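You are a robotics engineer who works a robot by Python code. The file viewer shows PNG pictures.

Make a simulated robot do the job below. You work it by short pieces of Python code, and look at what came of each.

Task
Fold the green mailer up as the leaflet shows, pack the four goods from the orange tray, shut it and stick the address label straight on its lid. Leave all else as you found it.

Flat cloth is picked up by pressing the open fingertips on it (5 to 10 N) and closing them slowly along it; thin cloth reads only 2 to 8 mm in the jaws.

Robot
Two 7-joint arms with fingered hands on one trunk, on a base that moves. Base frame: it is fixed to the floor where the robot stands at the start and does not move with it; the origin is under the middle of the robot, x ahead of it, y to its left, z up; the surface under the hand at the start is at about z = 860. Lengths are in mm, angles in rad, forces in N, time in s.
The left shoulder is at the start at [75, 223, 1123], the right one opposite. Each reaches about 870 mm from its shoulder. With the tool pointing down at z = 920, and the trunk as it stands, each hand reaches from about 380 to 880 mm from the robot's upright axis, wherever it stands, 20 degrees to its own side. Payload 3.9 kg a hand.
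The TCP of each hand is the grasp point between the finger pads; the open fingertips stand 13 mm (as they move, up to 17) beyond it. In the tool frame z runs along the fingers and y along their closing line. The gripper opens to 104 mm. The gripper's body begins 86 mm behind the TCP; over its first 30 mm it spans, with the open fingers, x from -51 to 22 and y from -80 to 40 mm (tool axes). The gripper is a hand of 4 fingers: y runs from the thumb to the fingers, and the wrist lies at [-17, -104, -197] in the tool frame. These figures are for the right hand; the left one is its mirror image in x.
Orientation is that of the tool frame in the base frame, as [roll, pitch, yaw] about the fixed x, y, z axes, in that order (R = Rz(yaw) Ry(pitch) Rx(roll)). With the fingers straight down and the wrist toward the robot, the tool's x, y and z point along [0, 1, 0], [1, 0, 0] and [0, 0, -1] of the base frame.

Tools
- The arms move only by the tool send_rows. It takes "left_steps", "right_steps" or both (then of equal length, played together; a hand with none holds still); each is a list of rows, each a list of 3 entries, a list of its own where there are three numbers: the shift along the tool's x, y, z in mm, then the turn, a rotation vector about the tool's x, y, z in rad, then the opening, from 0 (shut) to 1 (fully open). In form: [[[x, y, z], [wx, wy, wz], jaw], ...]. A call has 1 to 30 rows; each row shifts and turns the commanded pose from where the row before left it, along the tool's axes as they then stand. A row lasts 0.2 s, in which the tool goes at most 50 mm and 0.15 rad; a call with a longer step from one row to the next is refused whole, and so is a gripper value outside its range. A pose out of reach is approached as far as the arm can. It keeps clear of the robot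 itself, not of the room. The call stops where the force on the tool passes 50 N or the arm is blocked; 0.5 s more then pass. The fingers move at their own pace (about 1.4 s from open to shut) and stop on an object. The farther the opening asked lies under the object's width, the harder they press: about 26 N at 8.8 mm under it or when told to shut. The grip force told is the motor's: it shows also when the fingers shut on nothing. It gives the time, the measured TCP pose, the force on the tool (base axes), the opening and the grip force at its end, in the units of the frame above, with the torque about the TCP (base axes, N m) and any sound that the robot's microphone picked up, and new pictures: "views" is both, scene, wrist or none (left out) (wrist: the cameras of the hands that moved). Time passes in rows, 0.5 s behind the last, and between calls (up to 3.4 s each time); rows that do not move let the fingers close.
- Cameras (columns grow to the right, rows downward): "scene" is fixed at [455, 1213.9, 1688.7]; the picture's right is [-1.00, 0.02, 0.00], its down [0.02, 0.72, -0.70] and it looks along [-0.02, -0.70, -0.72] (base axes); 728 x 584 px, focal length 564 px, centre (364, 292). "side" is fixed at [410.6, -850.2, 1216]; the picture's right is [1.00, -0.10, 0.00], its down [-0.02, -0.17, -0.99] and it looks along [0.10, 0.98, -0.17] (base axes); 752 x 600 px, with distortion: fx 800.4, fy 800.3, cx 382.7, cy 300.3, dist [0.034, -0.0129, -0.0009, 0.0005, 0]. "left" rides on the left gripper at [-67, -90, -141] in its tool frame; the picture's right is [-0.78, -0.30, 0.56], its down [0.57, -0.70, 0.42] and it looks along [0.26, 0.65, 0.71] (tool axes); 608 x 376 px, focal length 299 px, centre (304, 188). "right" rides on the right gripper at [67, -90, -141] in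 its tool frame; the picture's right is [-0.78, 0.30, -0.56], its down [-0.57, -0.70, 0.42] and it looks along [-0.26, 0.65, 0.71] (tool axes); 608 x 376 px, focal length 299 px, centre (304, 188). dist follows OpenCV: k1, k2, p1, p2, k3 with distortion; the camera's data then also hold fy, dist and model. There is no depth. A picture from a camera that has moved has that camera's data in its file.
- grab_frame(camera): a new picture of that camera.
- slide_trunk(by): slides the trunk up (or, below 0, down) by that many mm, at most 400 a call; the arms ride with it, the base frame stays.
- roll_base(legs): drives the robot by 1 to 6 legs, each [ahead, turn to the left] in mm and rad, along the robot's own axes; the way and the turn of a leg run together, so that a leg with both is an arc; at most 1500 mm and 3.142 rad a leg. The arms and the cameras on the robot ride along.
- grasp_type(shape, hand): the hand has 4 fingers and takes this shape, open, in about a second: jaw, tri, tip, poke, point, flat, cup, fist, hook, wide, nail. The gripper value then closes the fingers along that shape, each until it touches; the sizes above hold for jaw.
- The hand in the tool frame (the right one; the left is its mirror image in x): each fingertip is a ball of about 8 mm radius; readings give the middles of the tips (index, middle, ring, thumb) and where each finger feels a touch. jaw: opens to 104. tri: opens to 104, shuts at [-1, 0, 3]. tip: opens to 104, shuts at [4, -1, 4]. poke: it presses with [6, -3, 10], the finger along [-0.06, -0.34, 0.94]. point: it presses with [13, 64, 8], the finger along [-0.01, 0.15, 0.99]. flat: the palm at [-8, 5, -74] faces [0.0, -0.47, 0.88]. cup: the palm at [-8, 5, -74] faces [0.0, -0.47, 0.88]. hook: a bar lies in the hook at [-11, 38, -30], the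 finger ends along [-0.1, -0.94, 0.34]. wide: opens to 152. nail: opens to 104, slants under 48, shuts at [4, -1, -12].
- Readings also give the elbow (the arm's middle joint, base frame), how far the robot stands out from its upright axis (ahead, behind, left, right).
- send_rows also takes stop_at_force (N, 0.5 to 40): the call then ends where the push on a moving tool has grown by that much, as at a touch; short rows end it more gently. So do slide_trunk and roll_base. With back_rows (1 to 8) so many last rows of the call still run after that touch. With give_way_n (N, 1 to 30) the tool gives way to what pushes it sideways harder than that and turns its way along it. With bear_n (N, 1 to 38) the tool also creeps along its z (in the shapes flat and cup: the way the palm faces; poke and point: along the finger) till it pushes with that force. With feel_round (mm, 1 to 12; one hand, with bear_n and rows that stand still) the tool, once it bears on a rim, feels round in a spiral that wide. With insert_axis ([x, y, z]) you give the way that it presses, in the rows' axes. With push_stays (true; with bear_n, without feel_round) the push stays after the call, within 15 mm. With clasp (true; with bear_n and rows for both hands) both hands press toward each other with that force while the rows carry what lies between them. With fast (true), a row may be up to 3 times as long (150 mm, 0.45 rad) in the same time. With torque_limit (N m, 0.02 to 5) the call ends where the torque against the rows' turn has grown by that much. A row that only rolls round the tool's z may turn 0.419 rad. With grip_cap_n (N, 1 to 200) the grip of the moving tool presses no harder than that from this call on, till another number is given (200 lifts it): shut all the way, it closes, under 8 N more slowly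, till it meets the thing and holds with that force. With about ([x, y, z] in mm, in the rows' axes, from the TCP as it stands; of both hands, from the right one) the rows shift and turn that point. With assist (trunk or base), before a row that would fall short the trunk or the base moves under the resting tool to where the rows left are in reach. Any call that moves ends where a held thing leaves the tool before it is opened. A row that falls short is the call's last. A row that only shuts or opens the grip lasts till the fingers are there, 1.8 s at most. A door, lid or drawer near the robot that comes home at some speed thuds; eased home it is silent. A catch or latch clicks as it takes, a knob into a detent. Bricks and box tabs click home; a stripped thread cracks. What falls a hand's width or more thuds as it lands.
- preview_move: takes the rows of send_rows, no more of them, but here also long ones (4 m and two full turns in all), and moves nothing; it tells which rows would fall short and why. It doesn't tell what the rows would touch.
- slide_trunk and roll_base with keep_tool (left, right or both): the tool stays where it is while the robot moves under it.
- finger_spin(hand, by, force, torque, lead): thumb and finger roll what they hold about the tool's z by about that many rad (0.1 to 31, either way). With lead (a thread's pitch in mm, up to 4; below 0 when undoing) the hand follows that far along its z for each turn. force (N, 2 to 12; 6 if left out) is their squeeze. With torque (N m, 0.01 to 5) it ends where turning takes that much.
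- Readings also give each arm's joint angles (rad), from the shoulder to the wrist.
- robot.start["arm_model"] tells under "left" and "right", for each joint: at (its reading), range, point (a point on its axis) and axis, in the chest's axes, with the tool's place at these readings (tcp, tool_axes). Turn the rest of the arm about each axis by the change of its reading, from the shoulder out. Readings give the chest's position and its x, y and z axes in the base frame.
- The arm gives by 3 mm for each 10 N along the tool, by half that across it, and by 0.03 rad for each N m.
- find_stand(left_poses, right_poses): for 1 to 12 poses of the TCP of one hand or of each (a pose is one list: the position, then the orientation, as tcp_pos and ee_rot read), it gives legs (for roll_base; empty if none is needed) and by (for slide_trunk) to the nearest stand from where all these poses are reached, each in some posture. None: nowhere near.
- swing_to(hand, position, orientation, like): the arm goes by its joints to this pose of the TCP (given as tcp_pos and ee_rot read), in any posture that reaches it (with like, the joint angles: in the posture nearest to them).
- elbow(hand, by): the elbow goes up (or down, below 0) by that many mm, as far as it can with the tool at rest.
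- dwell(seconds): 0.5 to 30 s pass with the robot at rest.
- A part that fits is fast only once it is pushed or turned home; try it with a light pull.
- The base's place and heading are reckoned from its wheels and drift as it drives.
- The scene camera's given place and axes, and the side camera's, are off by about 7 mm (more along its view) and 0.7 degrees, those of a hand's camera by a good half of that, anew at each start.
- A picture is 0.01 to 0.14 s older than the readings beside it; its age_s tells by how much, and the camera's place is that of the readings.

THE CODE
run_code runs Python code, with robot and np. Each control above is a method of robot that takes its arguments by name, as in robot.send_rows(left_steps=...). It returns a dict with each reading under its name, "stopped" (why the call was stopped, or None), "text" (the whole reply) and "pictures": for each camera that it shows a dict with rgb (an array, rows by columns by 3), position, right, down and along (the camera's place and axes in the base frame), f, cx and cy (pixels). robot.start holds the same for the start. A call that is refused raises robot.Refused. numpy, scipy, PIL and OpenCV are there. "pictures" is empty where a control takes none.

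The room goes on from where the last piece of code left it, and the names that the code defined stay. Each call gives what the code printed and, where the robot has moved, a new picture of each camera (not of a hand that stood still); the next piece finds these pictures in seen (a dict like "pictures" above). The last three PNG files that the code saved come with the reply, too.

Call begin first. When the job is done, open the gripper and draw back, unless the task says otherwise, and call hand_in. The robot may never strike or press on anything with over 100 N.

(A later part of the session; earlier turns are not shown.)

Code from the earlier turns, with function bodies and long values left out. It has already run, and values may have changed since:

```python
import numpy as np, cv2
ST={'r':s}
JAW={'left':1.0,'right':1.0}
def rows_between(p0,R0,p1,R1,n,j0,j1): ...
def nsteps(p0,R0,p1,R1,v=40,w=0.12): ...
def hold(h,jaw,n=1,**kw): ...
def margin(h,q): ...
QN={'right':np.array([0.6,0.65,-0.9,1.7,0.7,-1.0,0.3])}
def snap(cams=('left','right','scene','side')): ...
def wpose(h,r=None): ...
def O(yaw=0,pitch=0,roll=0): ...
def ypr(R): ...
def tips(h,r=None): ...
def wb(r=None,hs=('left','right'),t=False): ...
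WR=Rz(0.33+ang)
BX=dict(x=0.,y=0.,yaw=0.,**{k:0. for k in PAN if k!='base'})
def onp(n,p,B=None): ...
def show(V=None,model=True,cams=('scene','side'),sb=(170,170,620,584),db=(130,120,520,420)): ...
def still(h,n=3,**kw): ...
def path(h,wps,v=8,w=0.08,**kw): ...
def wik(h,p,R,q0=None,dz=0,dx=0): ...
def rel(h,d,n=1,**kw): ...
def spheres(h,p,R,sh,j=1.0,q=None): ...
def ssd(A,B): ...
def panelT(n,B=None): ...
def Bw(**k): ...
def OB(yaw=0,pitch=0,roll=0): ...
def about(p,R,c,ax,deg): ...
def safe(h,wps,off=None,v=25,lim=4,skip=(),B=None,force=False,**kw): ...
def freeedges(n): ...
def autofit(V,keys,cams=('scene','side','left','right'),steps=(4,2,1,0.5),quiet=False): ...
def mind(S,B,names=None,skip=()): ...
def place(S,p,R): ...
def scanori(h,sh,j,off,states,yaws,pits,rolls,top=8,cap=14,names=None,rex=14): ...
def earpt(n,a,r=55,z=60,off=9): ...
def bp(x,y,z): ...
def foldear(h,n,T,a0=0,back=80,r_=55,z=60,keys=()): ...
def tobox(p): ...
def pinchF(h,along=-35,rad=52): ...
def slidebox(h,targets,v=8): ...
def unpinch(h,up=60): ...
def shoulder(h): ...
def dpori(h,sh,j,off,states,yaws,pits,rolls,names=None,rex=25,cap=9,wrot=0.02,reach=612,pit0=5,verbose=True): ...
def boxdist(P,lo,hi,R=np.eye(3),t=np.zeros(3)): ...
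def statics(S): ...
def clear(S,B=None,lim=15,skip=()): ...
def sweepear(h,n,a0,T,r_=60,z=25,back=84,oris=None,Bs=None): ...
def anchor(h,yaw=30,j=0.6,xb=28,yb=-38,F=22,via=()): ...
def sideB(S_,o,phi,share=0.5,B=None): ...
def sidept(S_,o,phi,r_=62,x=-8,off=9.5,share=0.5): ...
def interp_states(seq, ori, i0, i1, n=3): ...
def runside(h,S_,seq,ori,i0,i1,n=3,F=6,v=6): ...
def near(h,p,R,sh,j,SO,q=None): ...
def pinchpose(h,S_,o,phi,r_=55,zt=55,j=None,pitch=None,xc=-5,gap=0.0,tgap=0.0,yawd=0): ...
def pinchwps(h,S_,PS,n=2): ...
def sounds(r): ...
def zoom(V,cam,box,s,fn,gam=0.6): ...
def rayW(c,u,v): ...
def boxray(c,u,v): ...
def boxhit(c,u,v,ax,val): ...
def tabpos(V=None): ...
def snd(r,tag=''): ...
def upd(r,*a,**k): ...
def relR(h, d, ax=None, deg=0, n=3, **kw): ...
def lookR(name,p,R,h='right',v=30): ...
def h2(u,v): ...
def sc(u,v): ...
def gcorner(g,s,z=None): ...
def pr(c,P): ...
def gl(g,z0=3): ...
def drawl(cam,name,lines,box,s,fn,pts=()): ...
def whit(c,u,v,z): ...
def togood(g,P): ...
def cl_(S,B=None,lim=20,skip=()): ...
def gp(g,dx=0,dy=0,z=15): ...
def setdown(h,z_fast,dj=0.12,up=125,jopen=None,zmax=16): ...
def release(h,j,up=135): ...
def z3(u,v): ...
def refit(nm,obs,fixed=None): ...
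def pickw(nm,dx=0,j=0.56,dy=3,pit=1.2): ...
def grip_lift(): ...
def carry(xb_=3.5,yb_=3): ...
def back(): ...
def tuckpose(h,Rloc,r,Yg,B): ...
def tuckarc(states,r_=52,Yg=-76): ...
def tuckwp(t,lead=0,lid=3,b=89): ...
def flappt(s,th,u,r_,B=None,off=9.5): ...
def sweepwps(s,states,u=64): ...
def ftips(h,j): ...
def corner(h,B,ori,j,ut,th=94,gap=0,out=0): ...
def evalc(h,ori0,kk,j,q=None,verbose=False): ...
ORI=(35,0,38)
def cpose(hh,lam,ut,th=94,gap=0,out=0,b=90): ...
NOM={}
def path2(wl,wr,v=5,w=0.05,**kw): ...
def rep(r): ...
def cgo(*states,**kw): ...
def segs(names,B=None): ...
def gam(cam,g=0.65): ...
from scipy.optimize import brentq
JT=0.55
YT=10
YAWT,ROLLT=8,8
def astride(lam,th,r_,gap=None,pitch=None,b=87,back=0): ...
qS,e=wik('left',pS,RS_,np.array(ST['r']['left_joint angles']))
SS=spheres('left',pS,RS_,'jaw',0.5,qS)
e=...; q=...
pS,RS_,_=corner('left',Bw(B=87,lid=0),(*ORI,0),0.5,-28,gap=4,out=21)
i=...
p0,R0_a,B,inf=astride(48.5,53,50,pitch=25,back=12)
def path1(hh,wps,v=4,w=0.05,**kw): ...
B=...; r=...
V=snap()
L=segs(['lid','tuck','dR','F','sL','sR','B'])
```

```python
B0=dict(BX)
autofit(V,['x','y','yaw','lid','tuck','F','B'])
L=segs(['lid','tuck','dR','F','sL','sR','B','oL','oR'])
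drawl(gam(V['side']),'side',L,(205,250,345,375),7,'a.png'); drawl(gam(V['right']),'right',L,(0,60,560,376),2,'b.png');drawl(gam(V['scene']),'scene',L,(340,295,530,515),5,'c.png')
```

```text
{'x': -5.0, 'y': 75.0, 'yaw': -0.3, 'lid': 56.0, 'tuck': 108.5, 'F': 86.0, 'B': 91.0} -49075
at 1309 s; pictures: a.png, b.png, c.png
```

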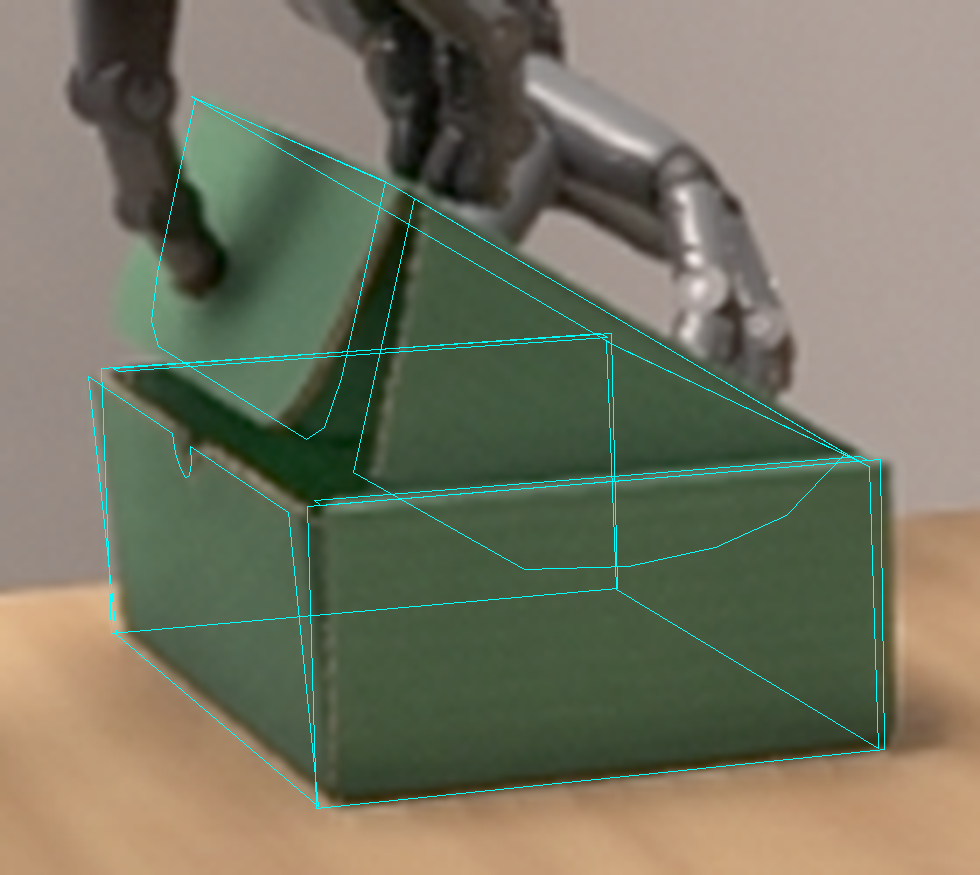

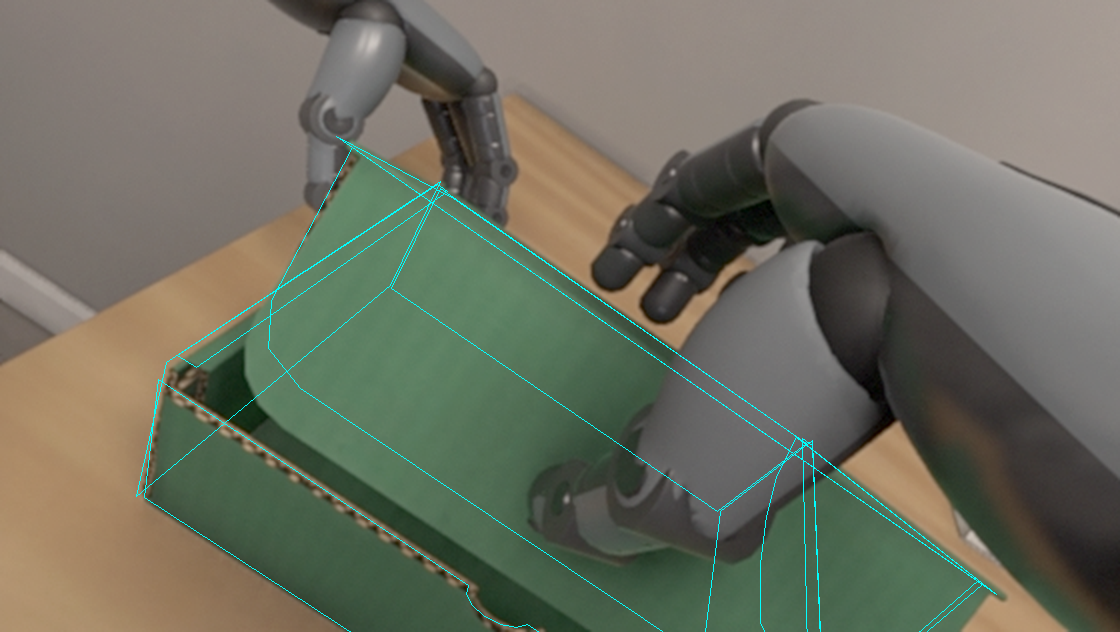

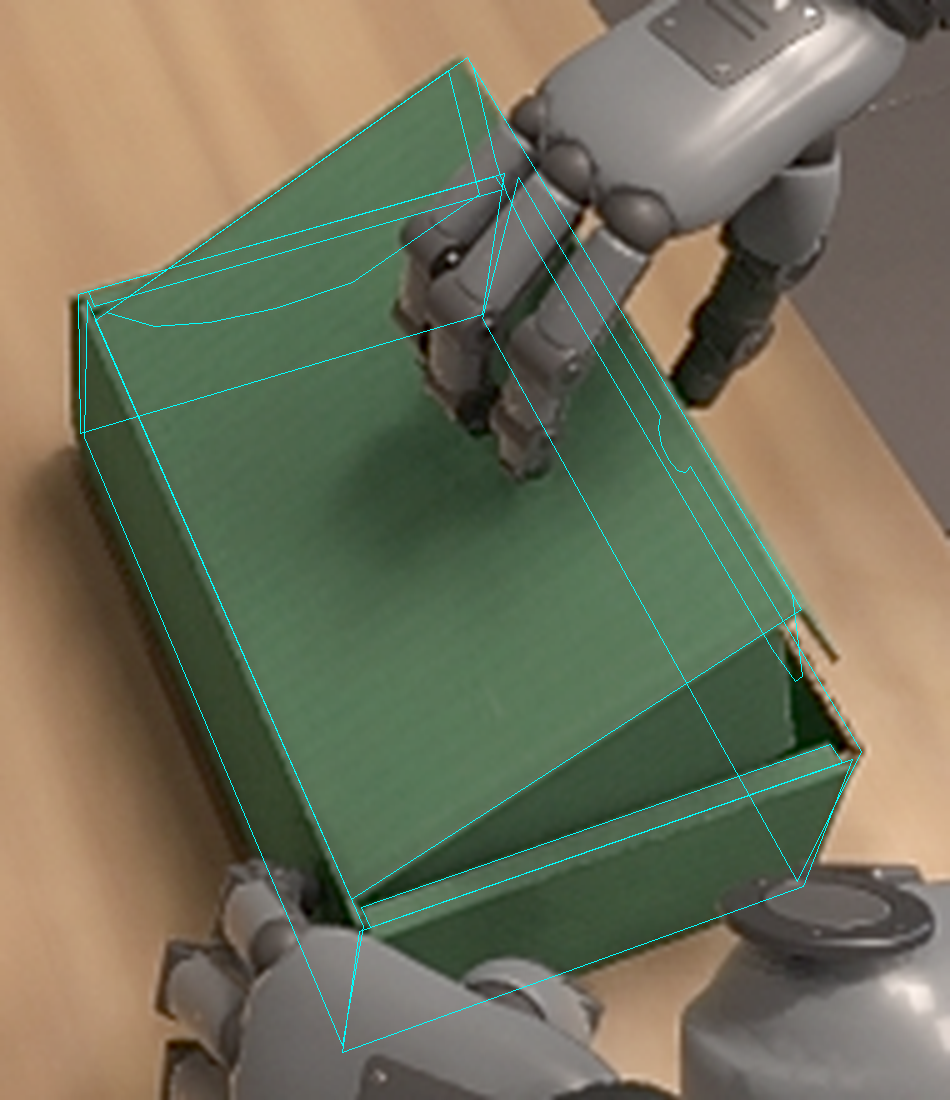

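```python
BX.update(B0); BX.update(x=-2.5,y=75.3,yaw=0.6,F=87.5)
p,R,B,inf=astride(b=90.5,lam=57,th=106,r_=45.5,gap=1); print(p-NOM['right'][0],inf)
r=path1('right',[(p,R)],v=2); rep(r)
BX.update(B)
V=snap()
L=segs(['lid','tuck','dR','F','sL','sR','B','oR'])
drawl(gam(V['side']),'side',L,(205,250,345,375),7,'a.png'); drawl(gam(V['right']),'right',L,(0,60,560,376),2,'b.png')
```

```text
[ 2.86 -0.55 -2.19] {'pitch': 20.2, 'gap': 1.0, 'u': 101, 'tip': [-71.7, 93.4]}
   l err [ 0.  -0.6  0.7] F [ 1.6 -0.5  0.1] touch [0] thumb [ 32.2 135.9  53. ]
   r err [ 1.1 -1.1  3.4] F [-3.   0.1  3. ] touch [3] thumb [-72.5   8.3 123.6]
at 1309 s; pictures: scene, right, side, a.png, b.png
```

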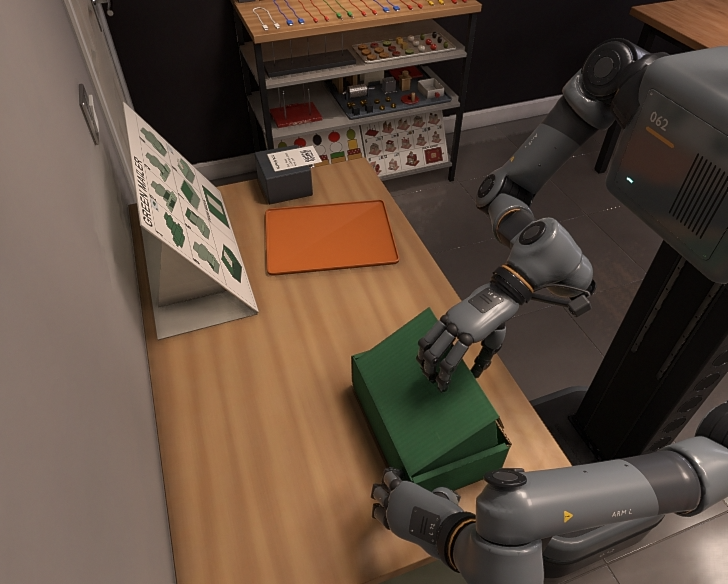

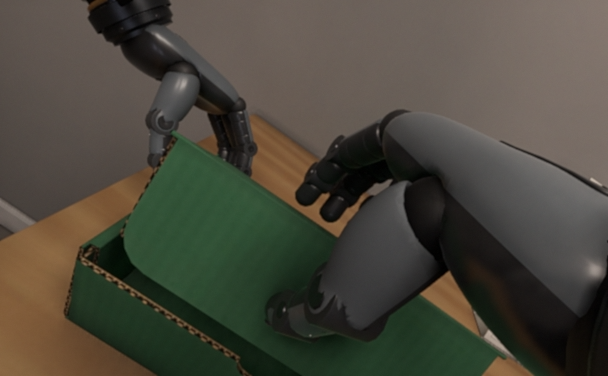

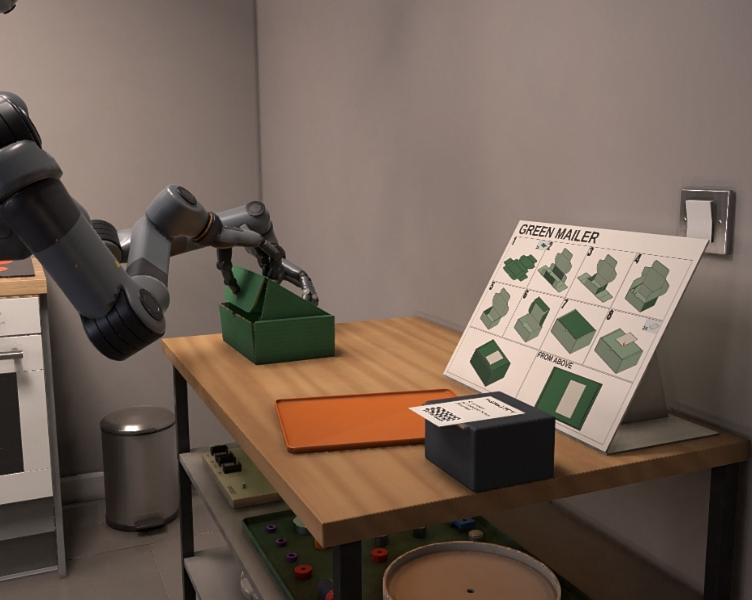

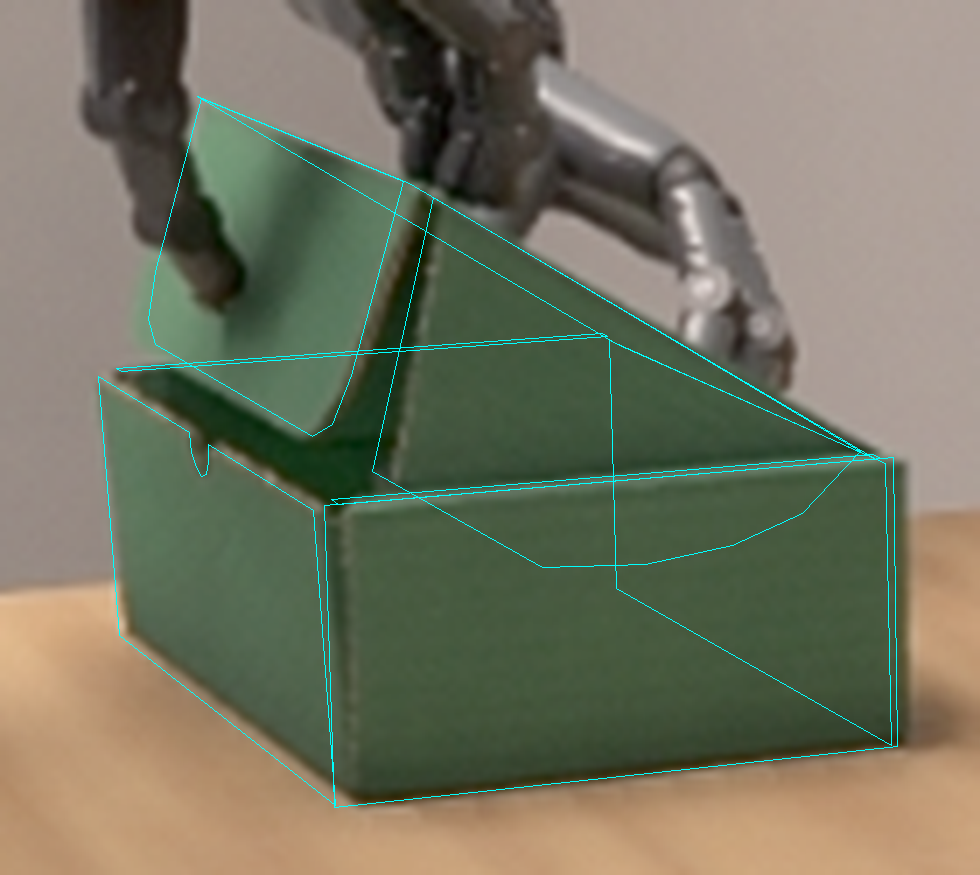

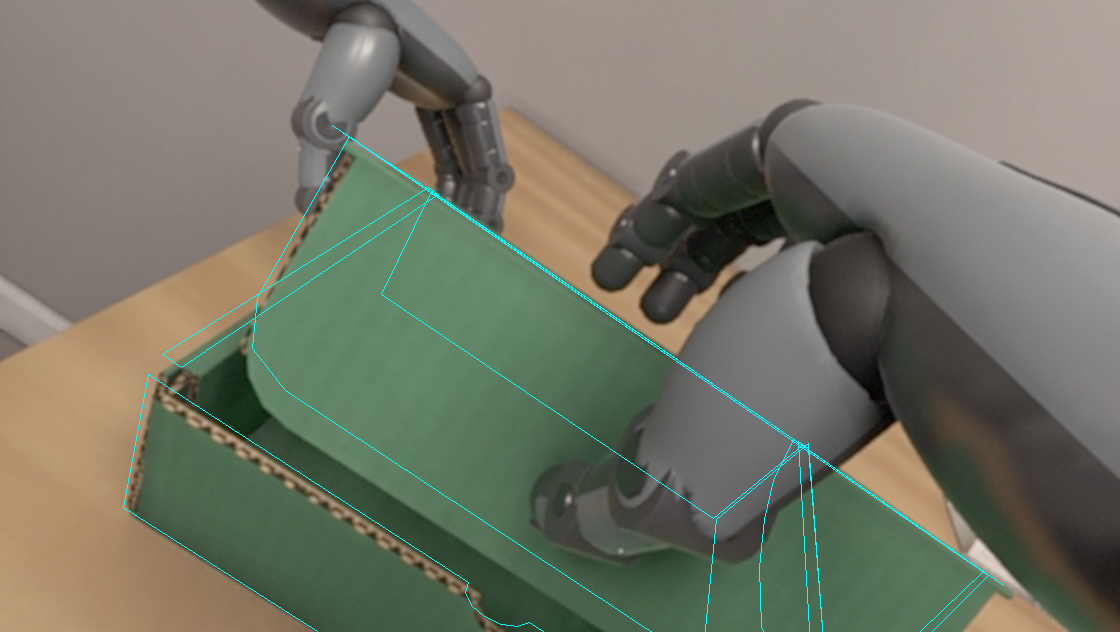

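```python
BX.update(x=-1.5,y=73.5,yaw=2.5,F=86.5,B=90.5,lid=56.5,tuck=101)
L=segs(['lid','tuck','dR','F','sL','sR','B','oR','oL'])
drawl(gam(V['side']),'side',L,(205,250,345,375),7,'a.png'); drawl(gam(V['right']),'right',L,(0,60,560,376),2,'b.png');drawl(gam(V['scene']),'scene',L,(340,295,530,515),5,'c.png')
```

```text
at 1309 s; pictures: a.png, b.png, c.png
```

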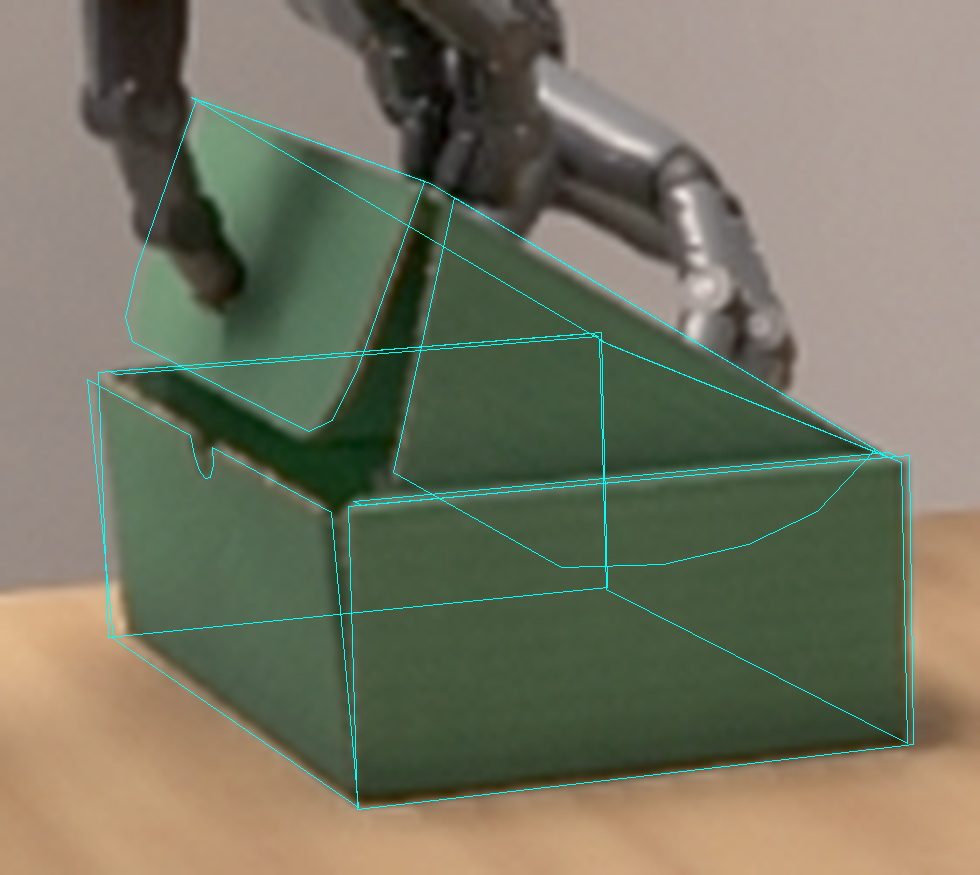

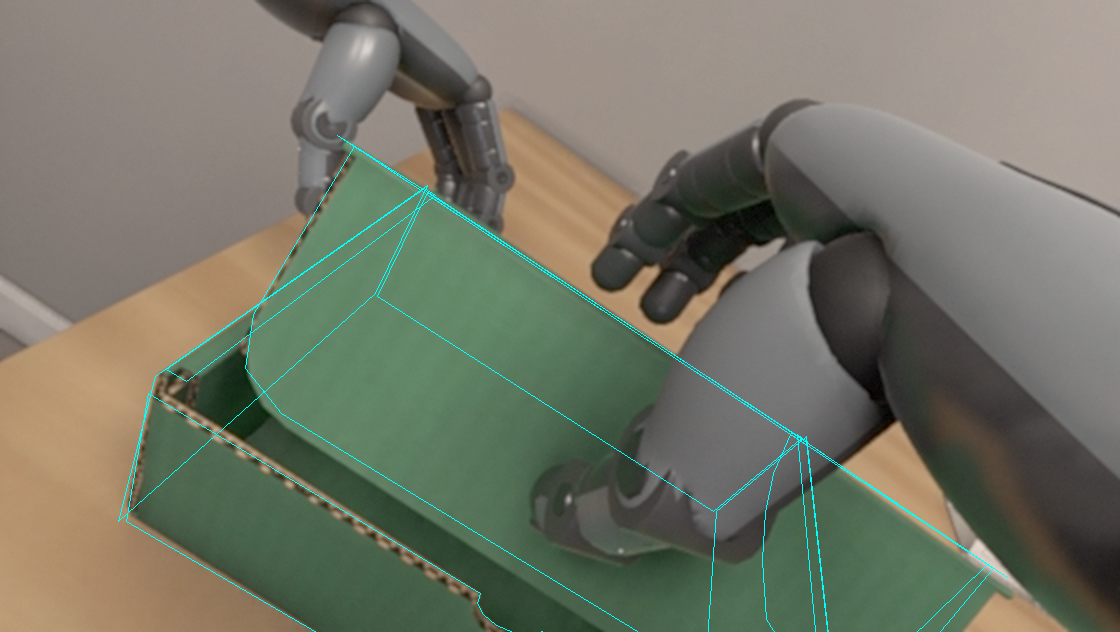

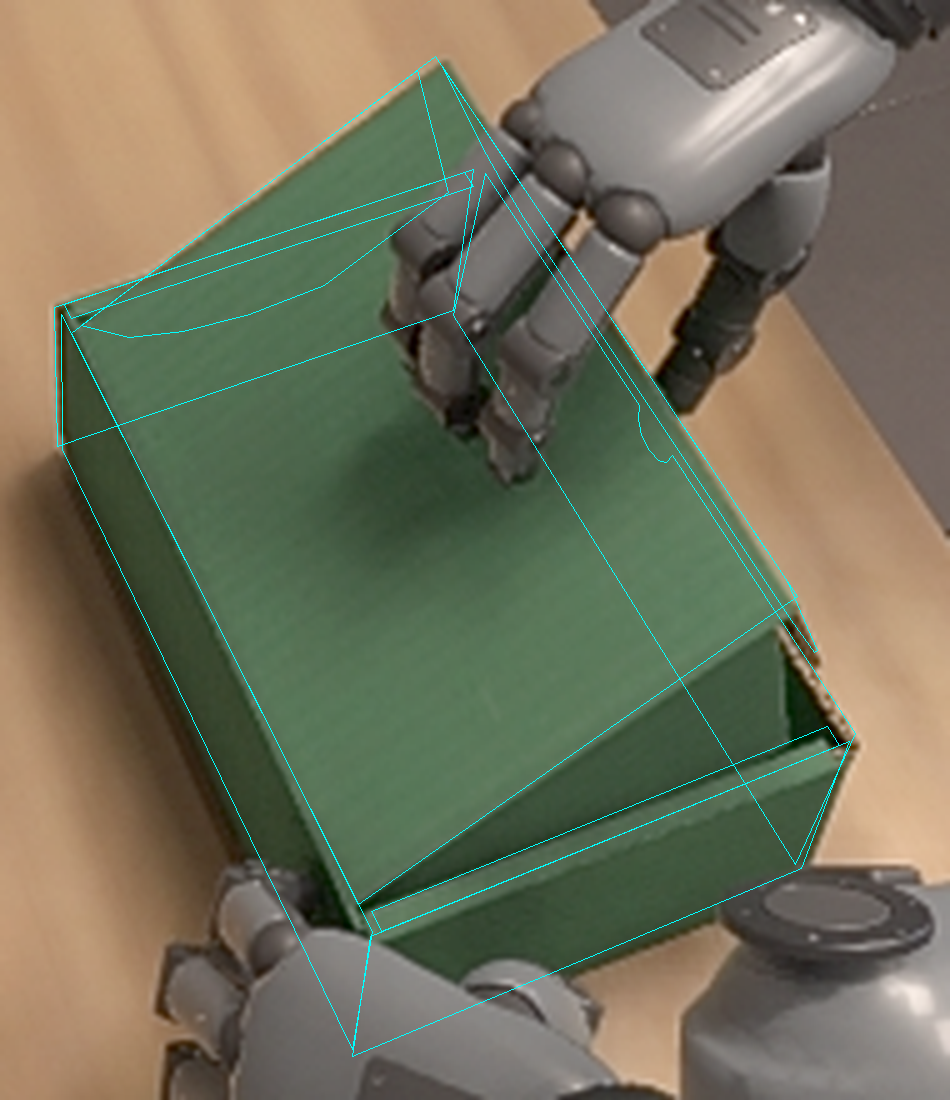

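```python
BX.update(x=-1.2,y=74.5,yaw=2.0,lid=57)
def astep(d,dp,v=1.5):
    p,R=NOM['right']; c=p+R@ftips('right',JT)[3]
    p,R=about(p,R,c,np.array([0,-1.,0]),dp); r=path1('right',[(p+np.array(d,float),R)],v=v,w=0.02); rep(r); return r
r=astep([1.5,0,0],-3)
r=astep([2,0,-1],-1.5)
def lookT():
    V=snap(); L=segs(['tuck','F'])
    drawl(gam(V['side']),'side',[],(205,250,345,375),7,'a.png'); drawl(gam(V['right']),'right',[],(0,60,560,376),2,'b.png'); return V
V=lookT()
```

```text
l err [0.9 0.1 1.2] F [2.2 1.7 0.5] touch [0] thumb [ 35.1 136.6  53.5]
   r err [-0.9  0.1  1.4] F [-2.6 -0.3  1.8] touch [3] thumb [-74.2  12.2 121.7]
   l err [ 0.6 -0.2  0.7] F [ 1.4  1.3 -1.1] touch [0] thumb [ 34.8 136.3  53. ]
   r err [-0.1 -1.9  2. ] F [-3.4 -0.5  2.6] touch [3] thumb [-71.   10.8 120.5]
at 1311 s; pictures: scene, right, side, a.png, b.png
```

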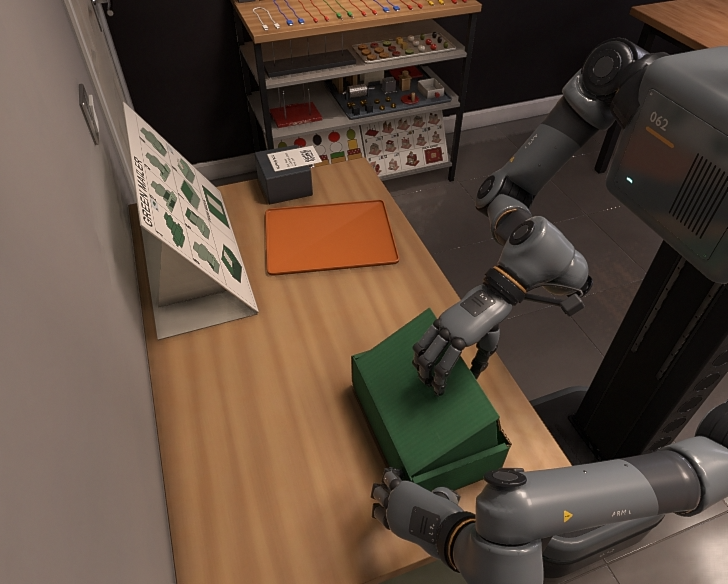

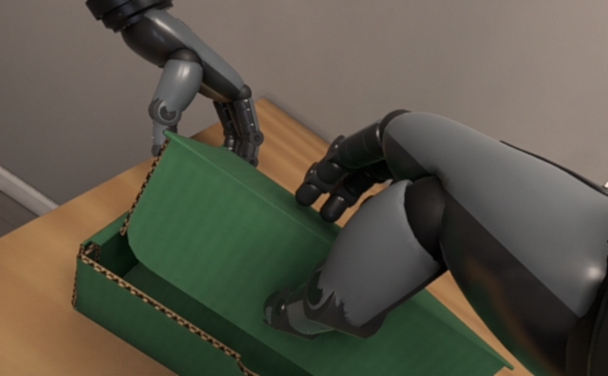

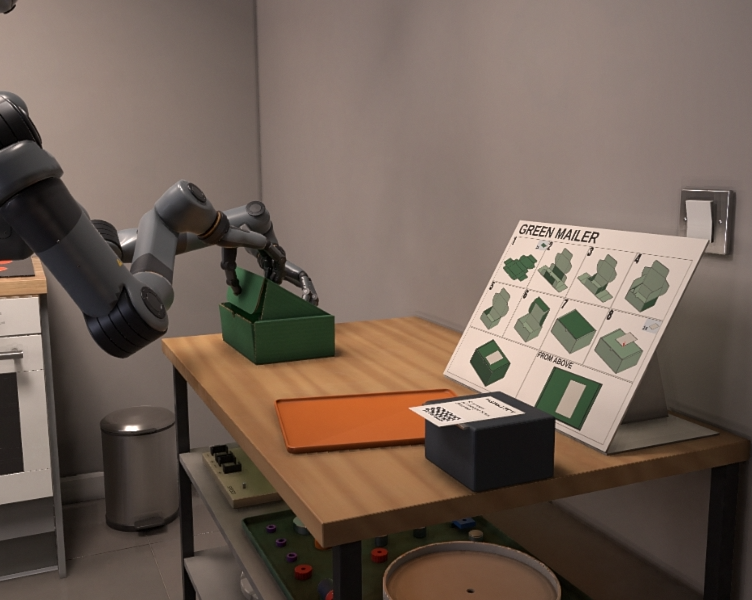

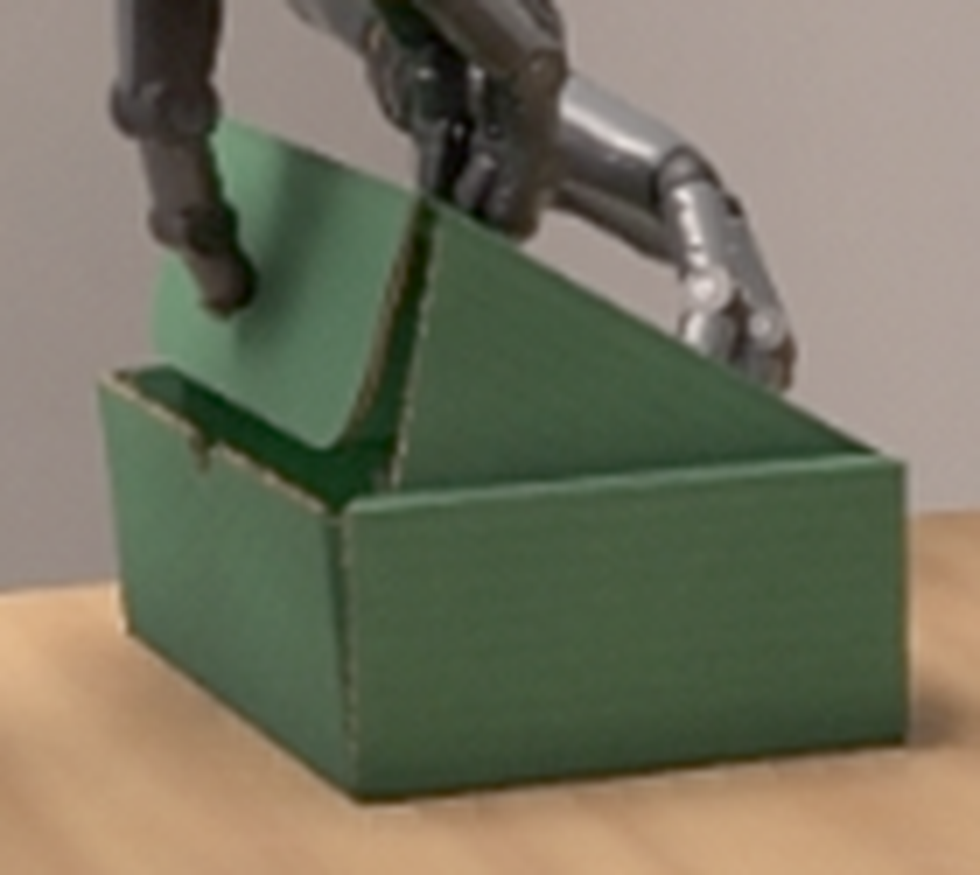

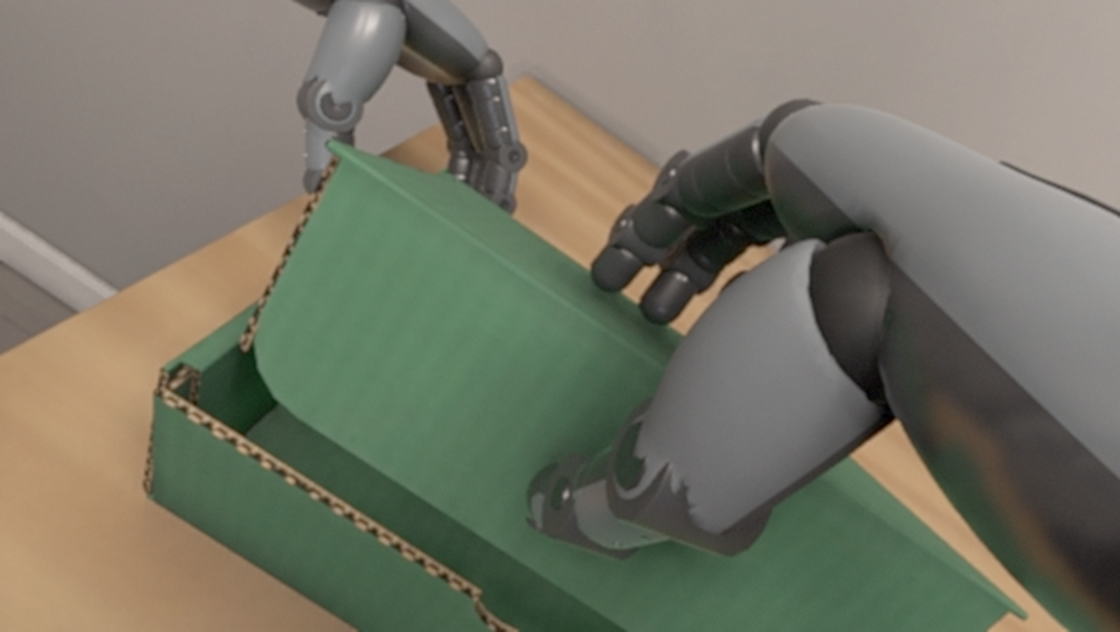

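```python
r=astep([-1.5,0,-7],0,v=2)
r=astep([-2,0,-7],1,v=2)
r=astep([-2,0,-6],1,v=2)
V=lookT()
```

```text
l err [ 0.9 -0.1  1.2] F [2.5 0.2 0.8] touch [0] thumb [ 35.2 136.4  53.5]
   r err [ 0.3 -0.4  3.1] F [-2.2 -1.7  2.2] touch [1, 3] thumb [-72.1  11.5 116.9]
   l err [ 0.6 -0.2  0.8] F [ 1.8 -0.3 -0.3] touch [0] thumb [ 34.8 136.3  53.1]
   r err [1.  0.8 3.6] F [-1.2 -0.9  4.4] touch [0, 1, 2, 3] thumb [-75.5  13.1 108.3]
   l err [ 0.7 -0.   1. ] F [ 1.6 -0.2  0.3] touch [0] thumb [ 35.  136.5  53.3]
   r err [1.1 0.  3. ] F [-1.6 -0.5  3.8] touch [0, 1, 2, 3] thumb [-77.5  12.3 101.9]
at 1315 s; pictures: scene, right, side, a.png, b.png
```

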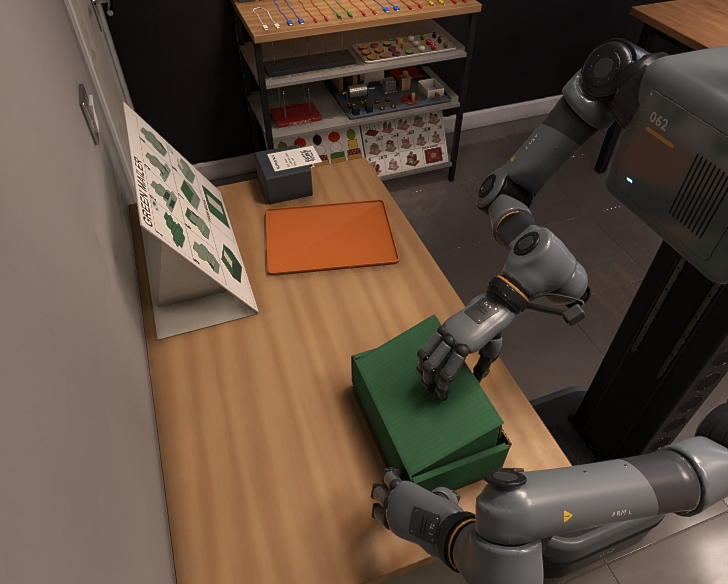

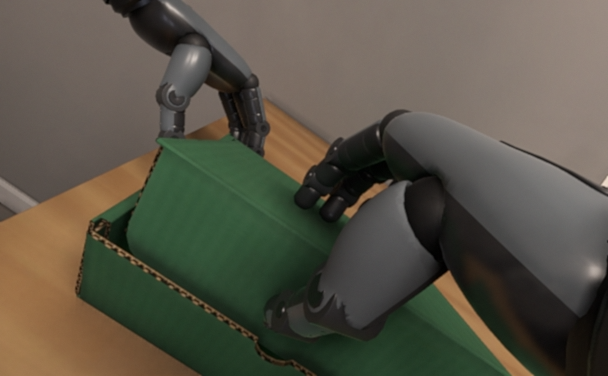

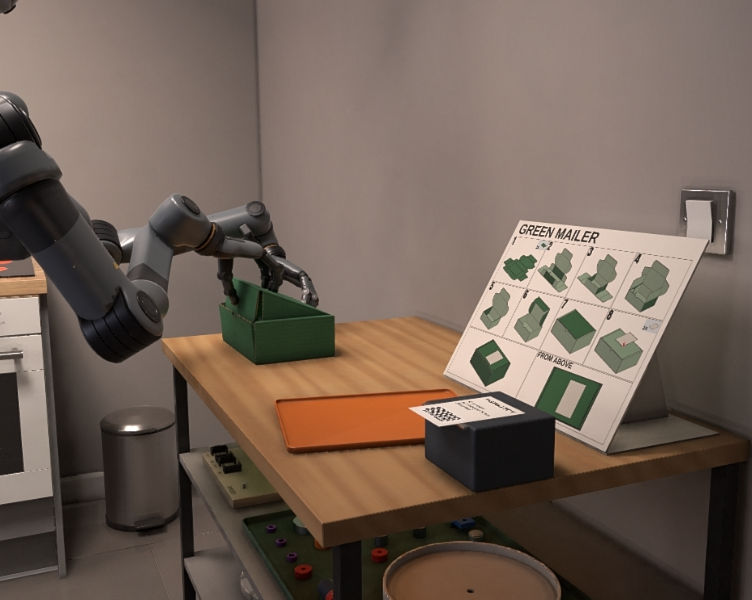

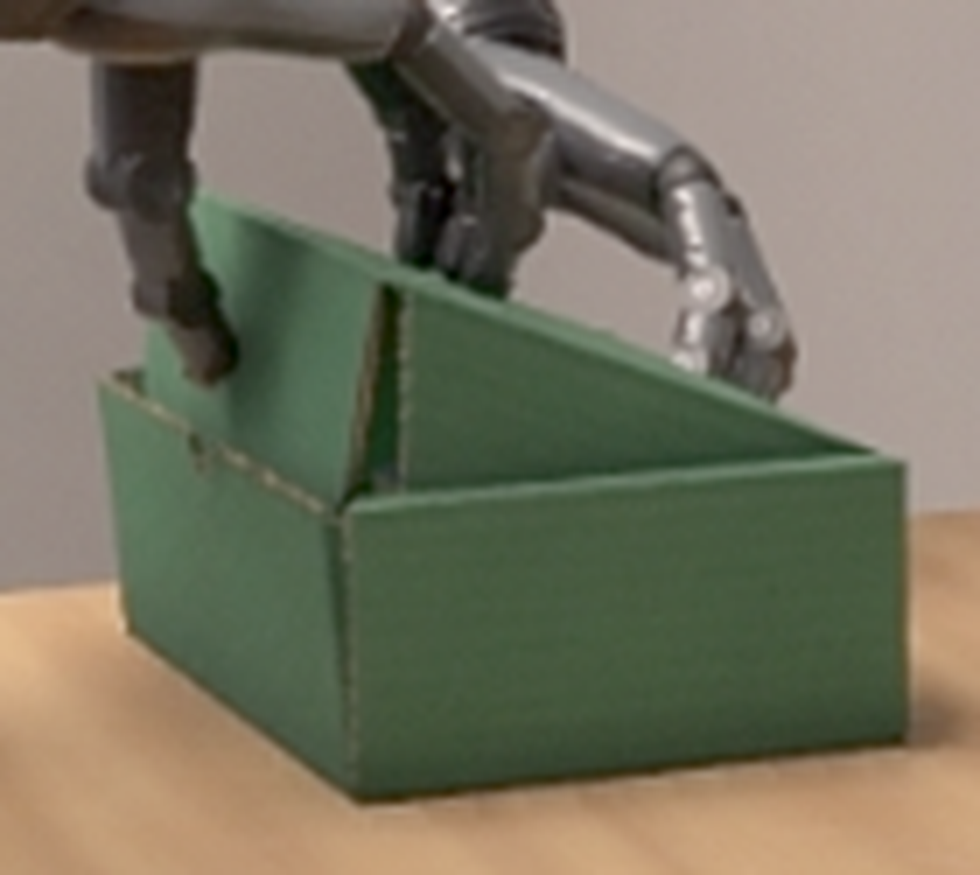

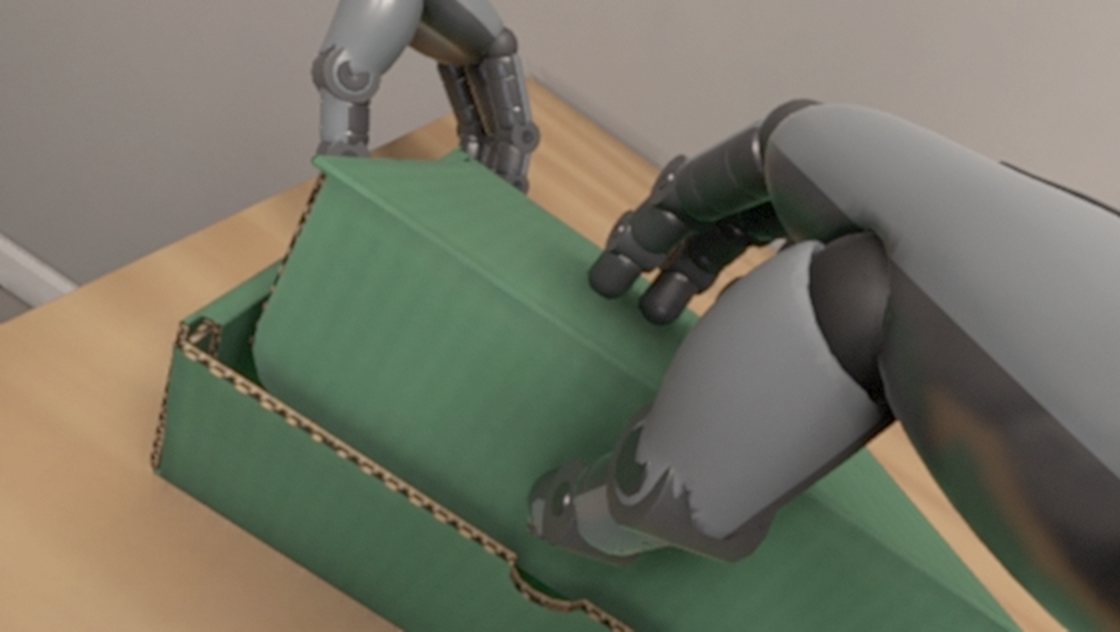

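```python
print(tobox(tips('right')[1]), ypr(NOM['right'][1]))
def lidpush(lam,pitch,u=103,dz=-3):
    B=Bw(B=90,lid=lam); c=onp('lid',[155.5+u,YT+0,-8],B); R=O(8.6,pitch,8); return c-R@ftips('right',JT)[1]+np.array([0,0,dz]),R
print(lidpush(67.5,17.7)[0]-NOM['right'][0])
for lam,pi in ((71,14),(76,7),(81,1),(86,-5)):
    p,R=lidpush(lam,pi); p[1]=NOM['right'][0][1]
    r=path1('right',[(p,R)],v=3,w=0.03); print(lam); rep(r)
    if np.linalg.norm(r['right_contact_force'])>9: print('high'); break
V=lookT()
```

```text
[ -2.63  10.74 122.36] [ 8.47 17.69  8.39]
[-9.55 -0.55  5.34]
STOP stopped in row 5 (right hand): the held thing left the tool; the commanded pose is now the measured one
71
   l err [-0.4 -0.6 -0.1] F [0.1 0.7 0.5] touch [] thumb [ 33.9 136.   52.2]
   r err [3.2 0.4 2.7] F [ 0.9 -0.2  1.5] touch [1] thumb [-86.5  13.5 106.2]
76
   l err [-0.3 -0.8 -0.2] F [-0.6 -1.  -0.6] touch [] thumb [ 34.  135.9  52.1]
   r err [2.8 0.1 4.3] F [2.4 0.3 3.5] touch [1] thumb [-91.5  13.2 108. ]
81
   l err [-0.5 -0.6 -0.1] F [ 0.6 -0.2 -0.7] touch [] thumb [ 33.8 136.1  52.2]
   r err [2.2 1.  2.8] F [1.8 0.7 2.2] touch [1] thumb [-95.1  14.1 105.6]
86
   l err [-0.4 -0.5  0.1] F [ 0.6 -0.6  0.6] touch [] thumb [ 33.9 136.1  52.4]
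   r err [3.  0.5 3.3] F [ 1.3 -0.9  2.3] touch [1] thumb [-95.6  13.5 105.1]
at 1320 s; pictures: scene, right, side, a.png, b.png
```

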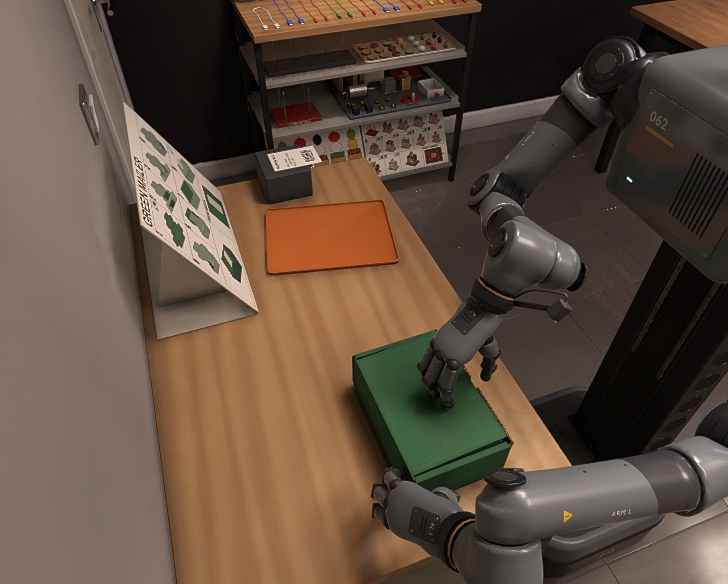

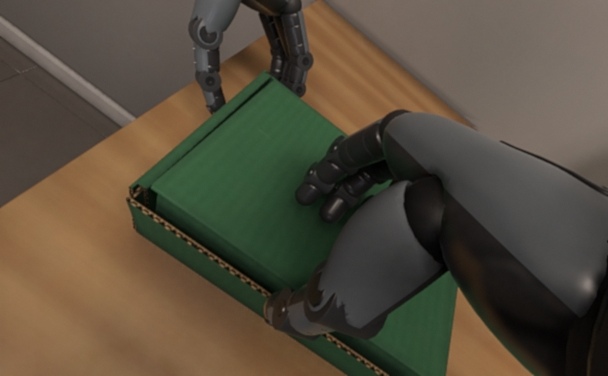

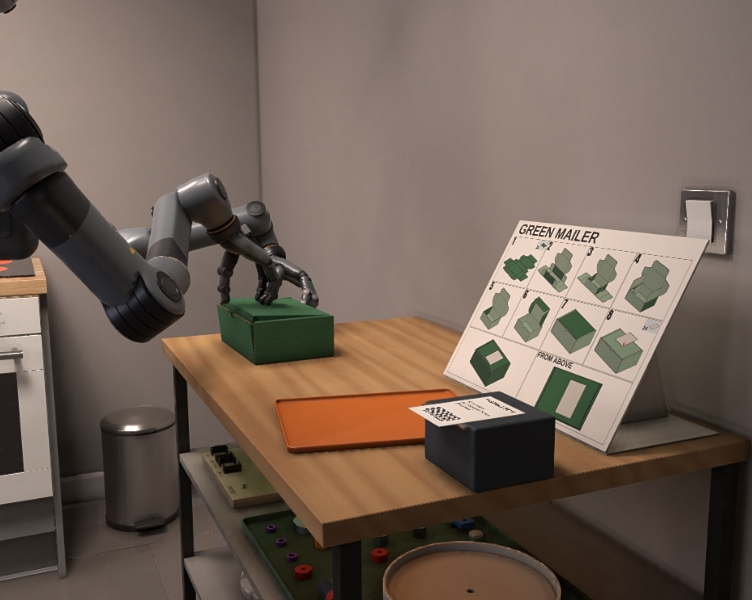

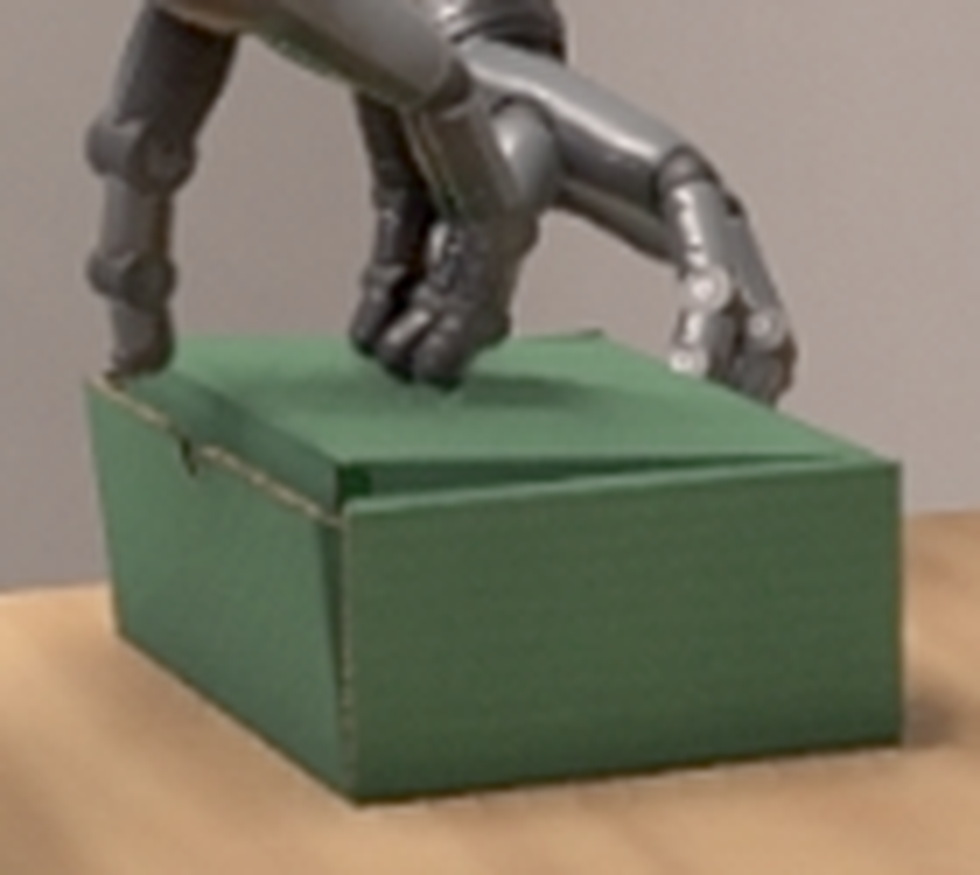

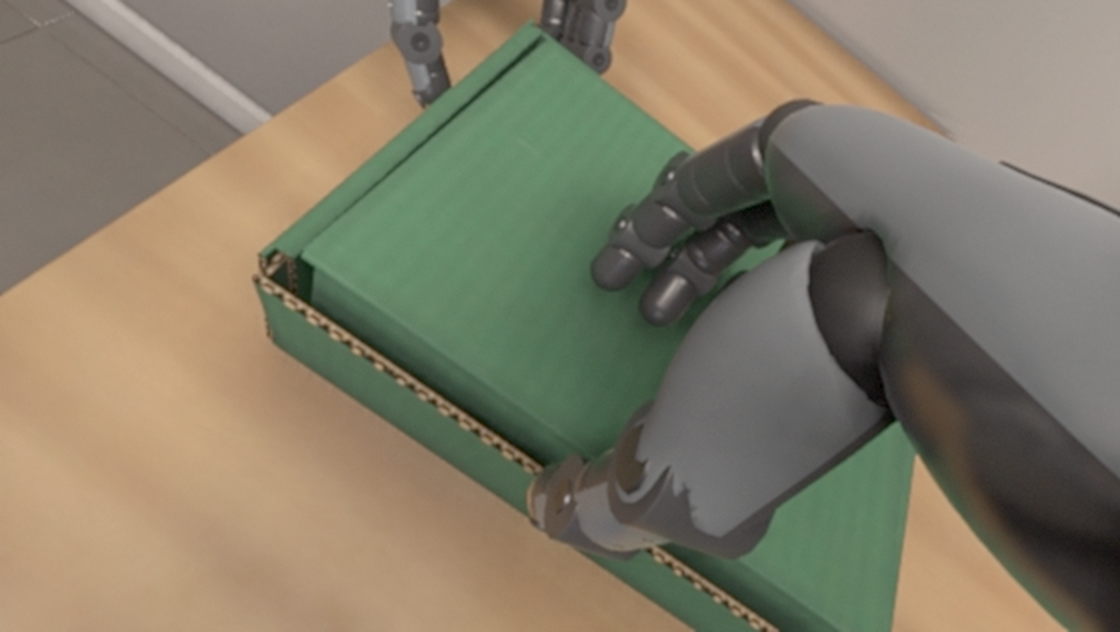

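```python
p,R=wpose('left')
r=path('left',[(p+np.array([12,12,0]),R)],v=6)
for i in range(9):
    r=rel('right',[0,0,-2],1); r=still('right',2)
    F=WR.T@np.array(r['right_mean force']); print(i,np.round(tobox(tips('right')[1]),1),np.round(F,1),[k for k,t in enumerate(r.get('right_touch') or []) if t])
    if F[2]>7: break
V=lookT()
```

```text
0 [-21.5  11.2  96.1] [-0.2  0.5  2.4] [1]
1 [-22.    9.5  92.9] [-0.3 -0.1  2.6] [1]
2 [-21.   10.6  90.1] [-0.3 -0.2  2.1] [1]
3 [-23.2  10.9  88. ] [-0.  -0.2  2.3] [1]
4 [-22.8  10.5  87.6] [-0.2 -0.5  3.6] [1]
5 [-21.6  10.   88.6] [-0.4  0.7  5.2] [1]
6 [-21.6  10.9  87.4] [-0.2 -0.2  7.8] [1]
at 1329 s; pictures: scene, right, left, side, a.png, b.png
```

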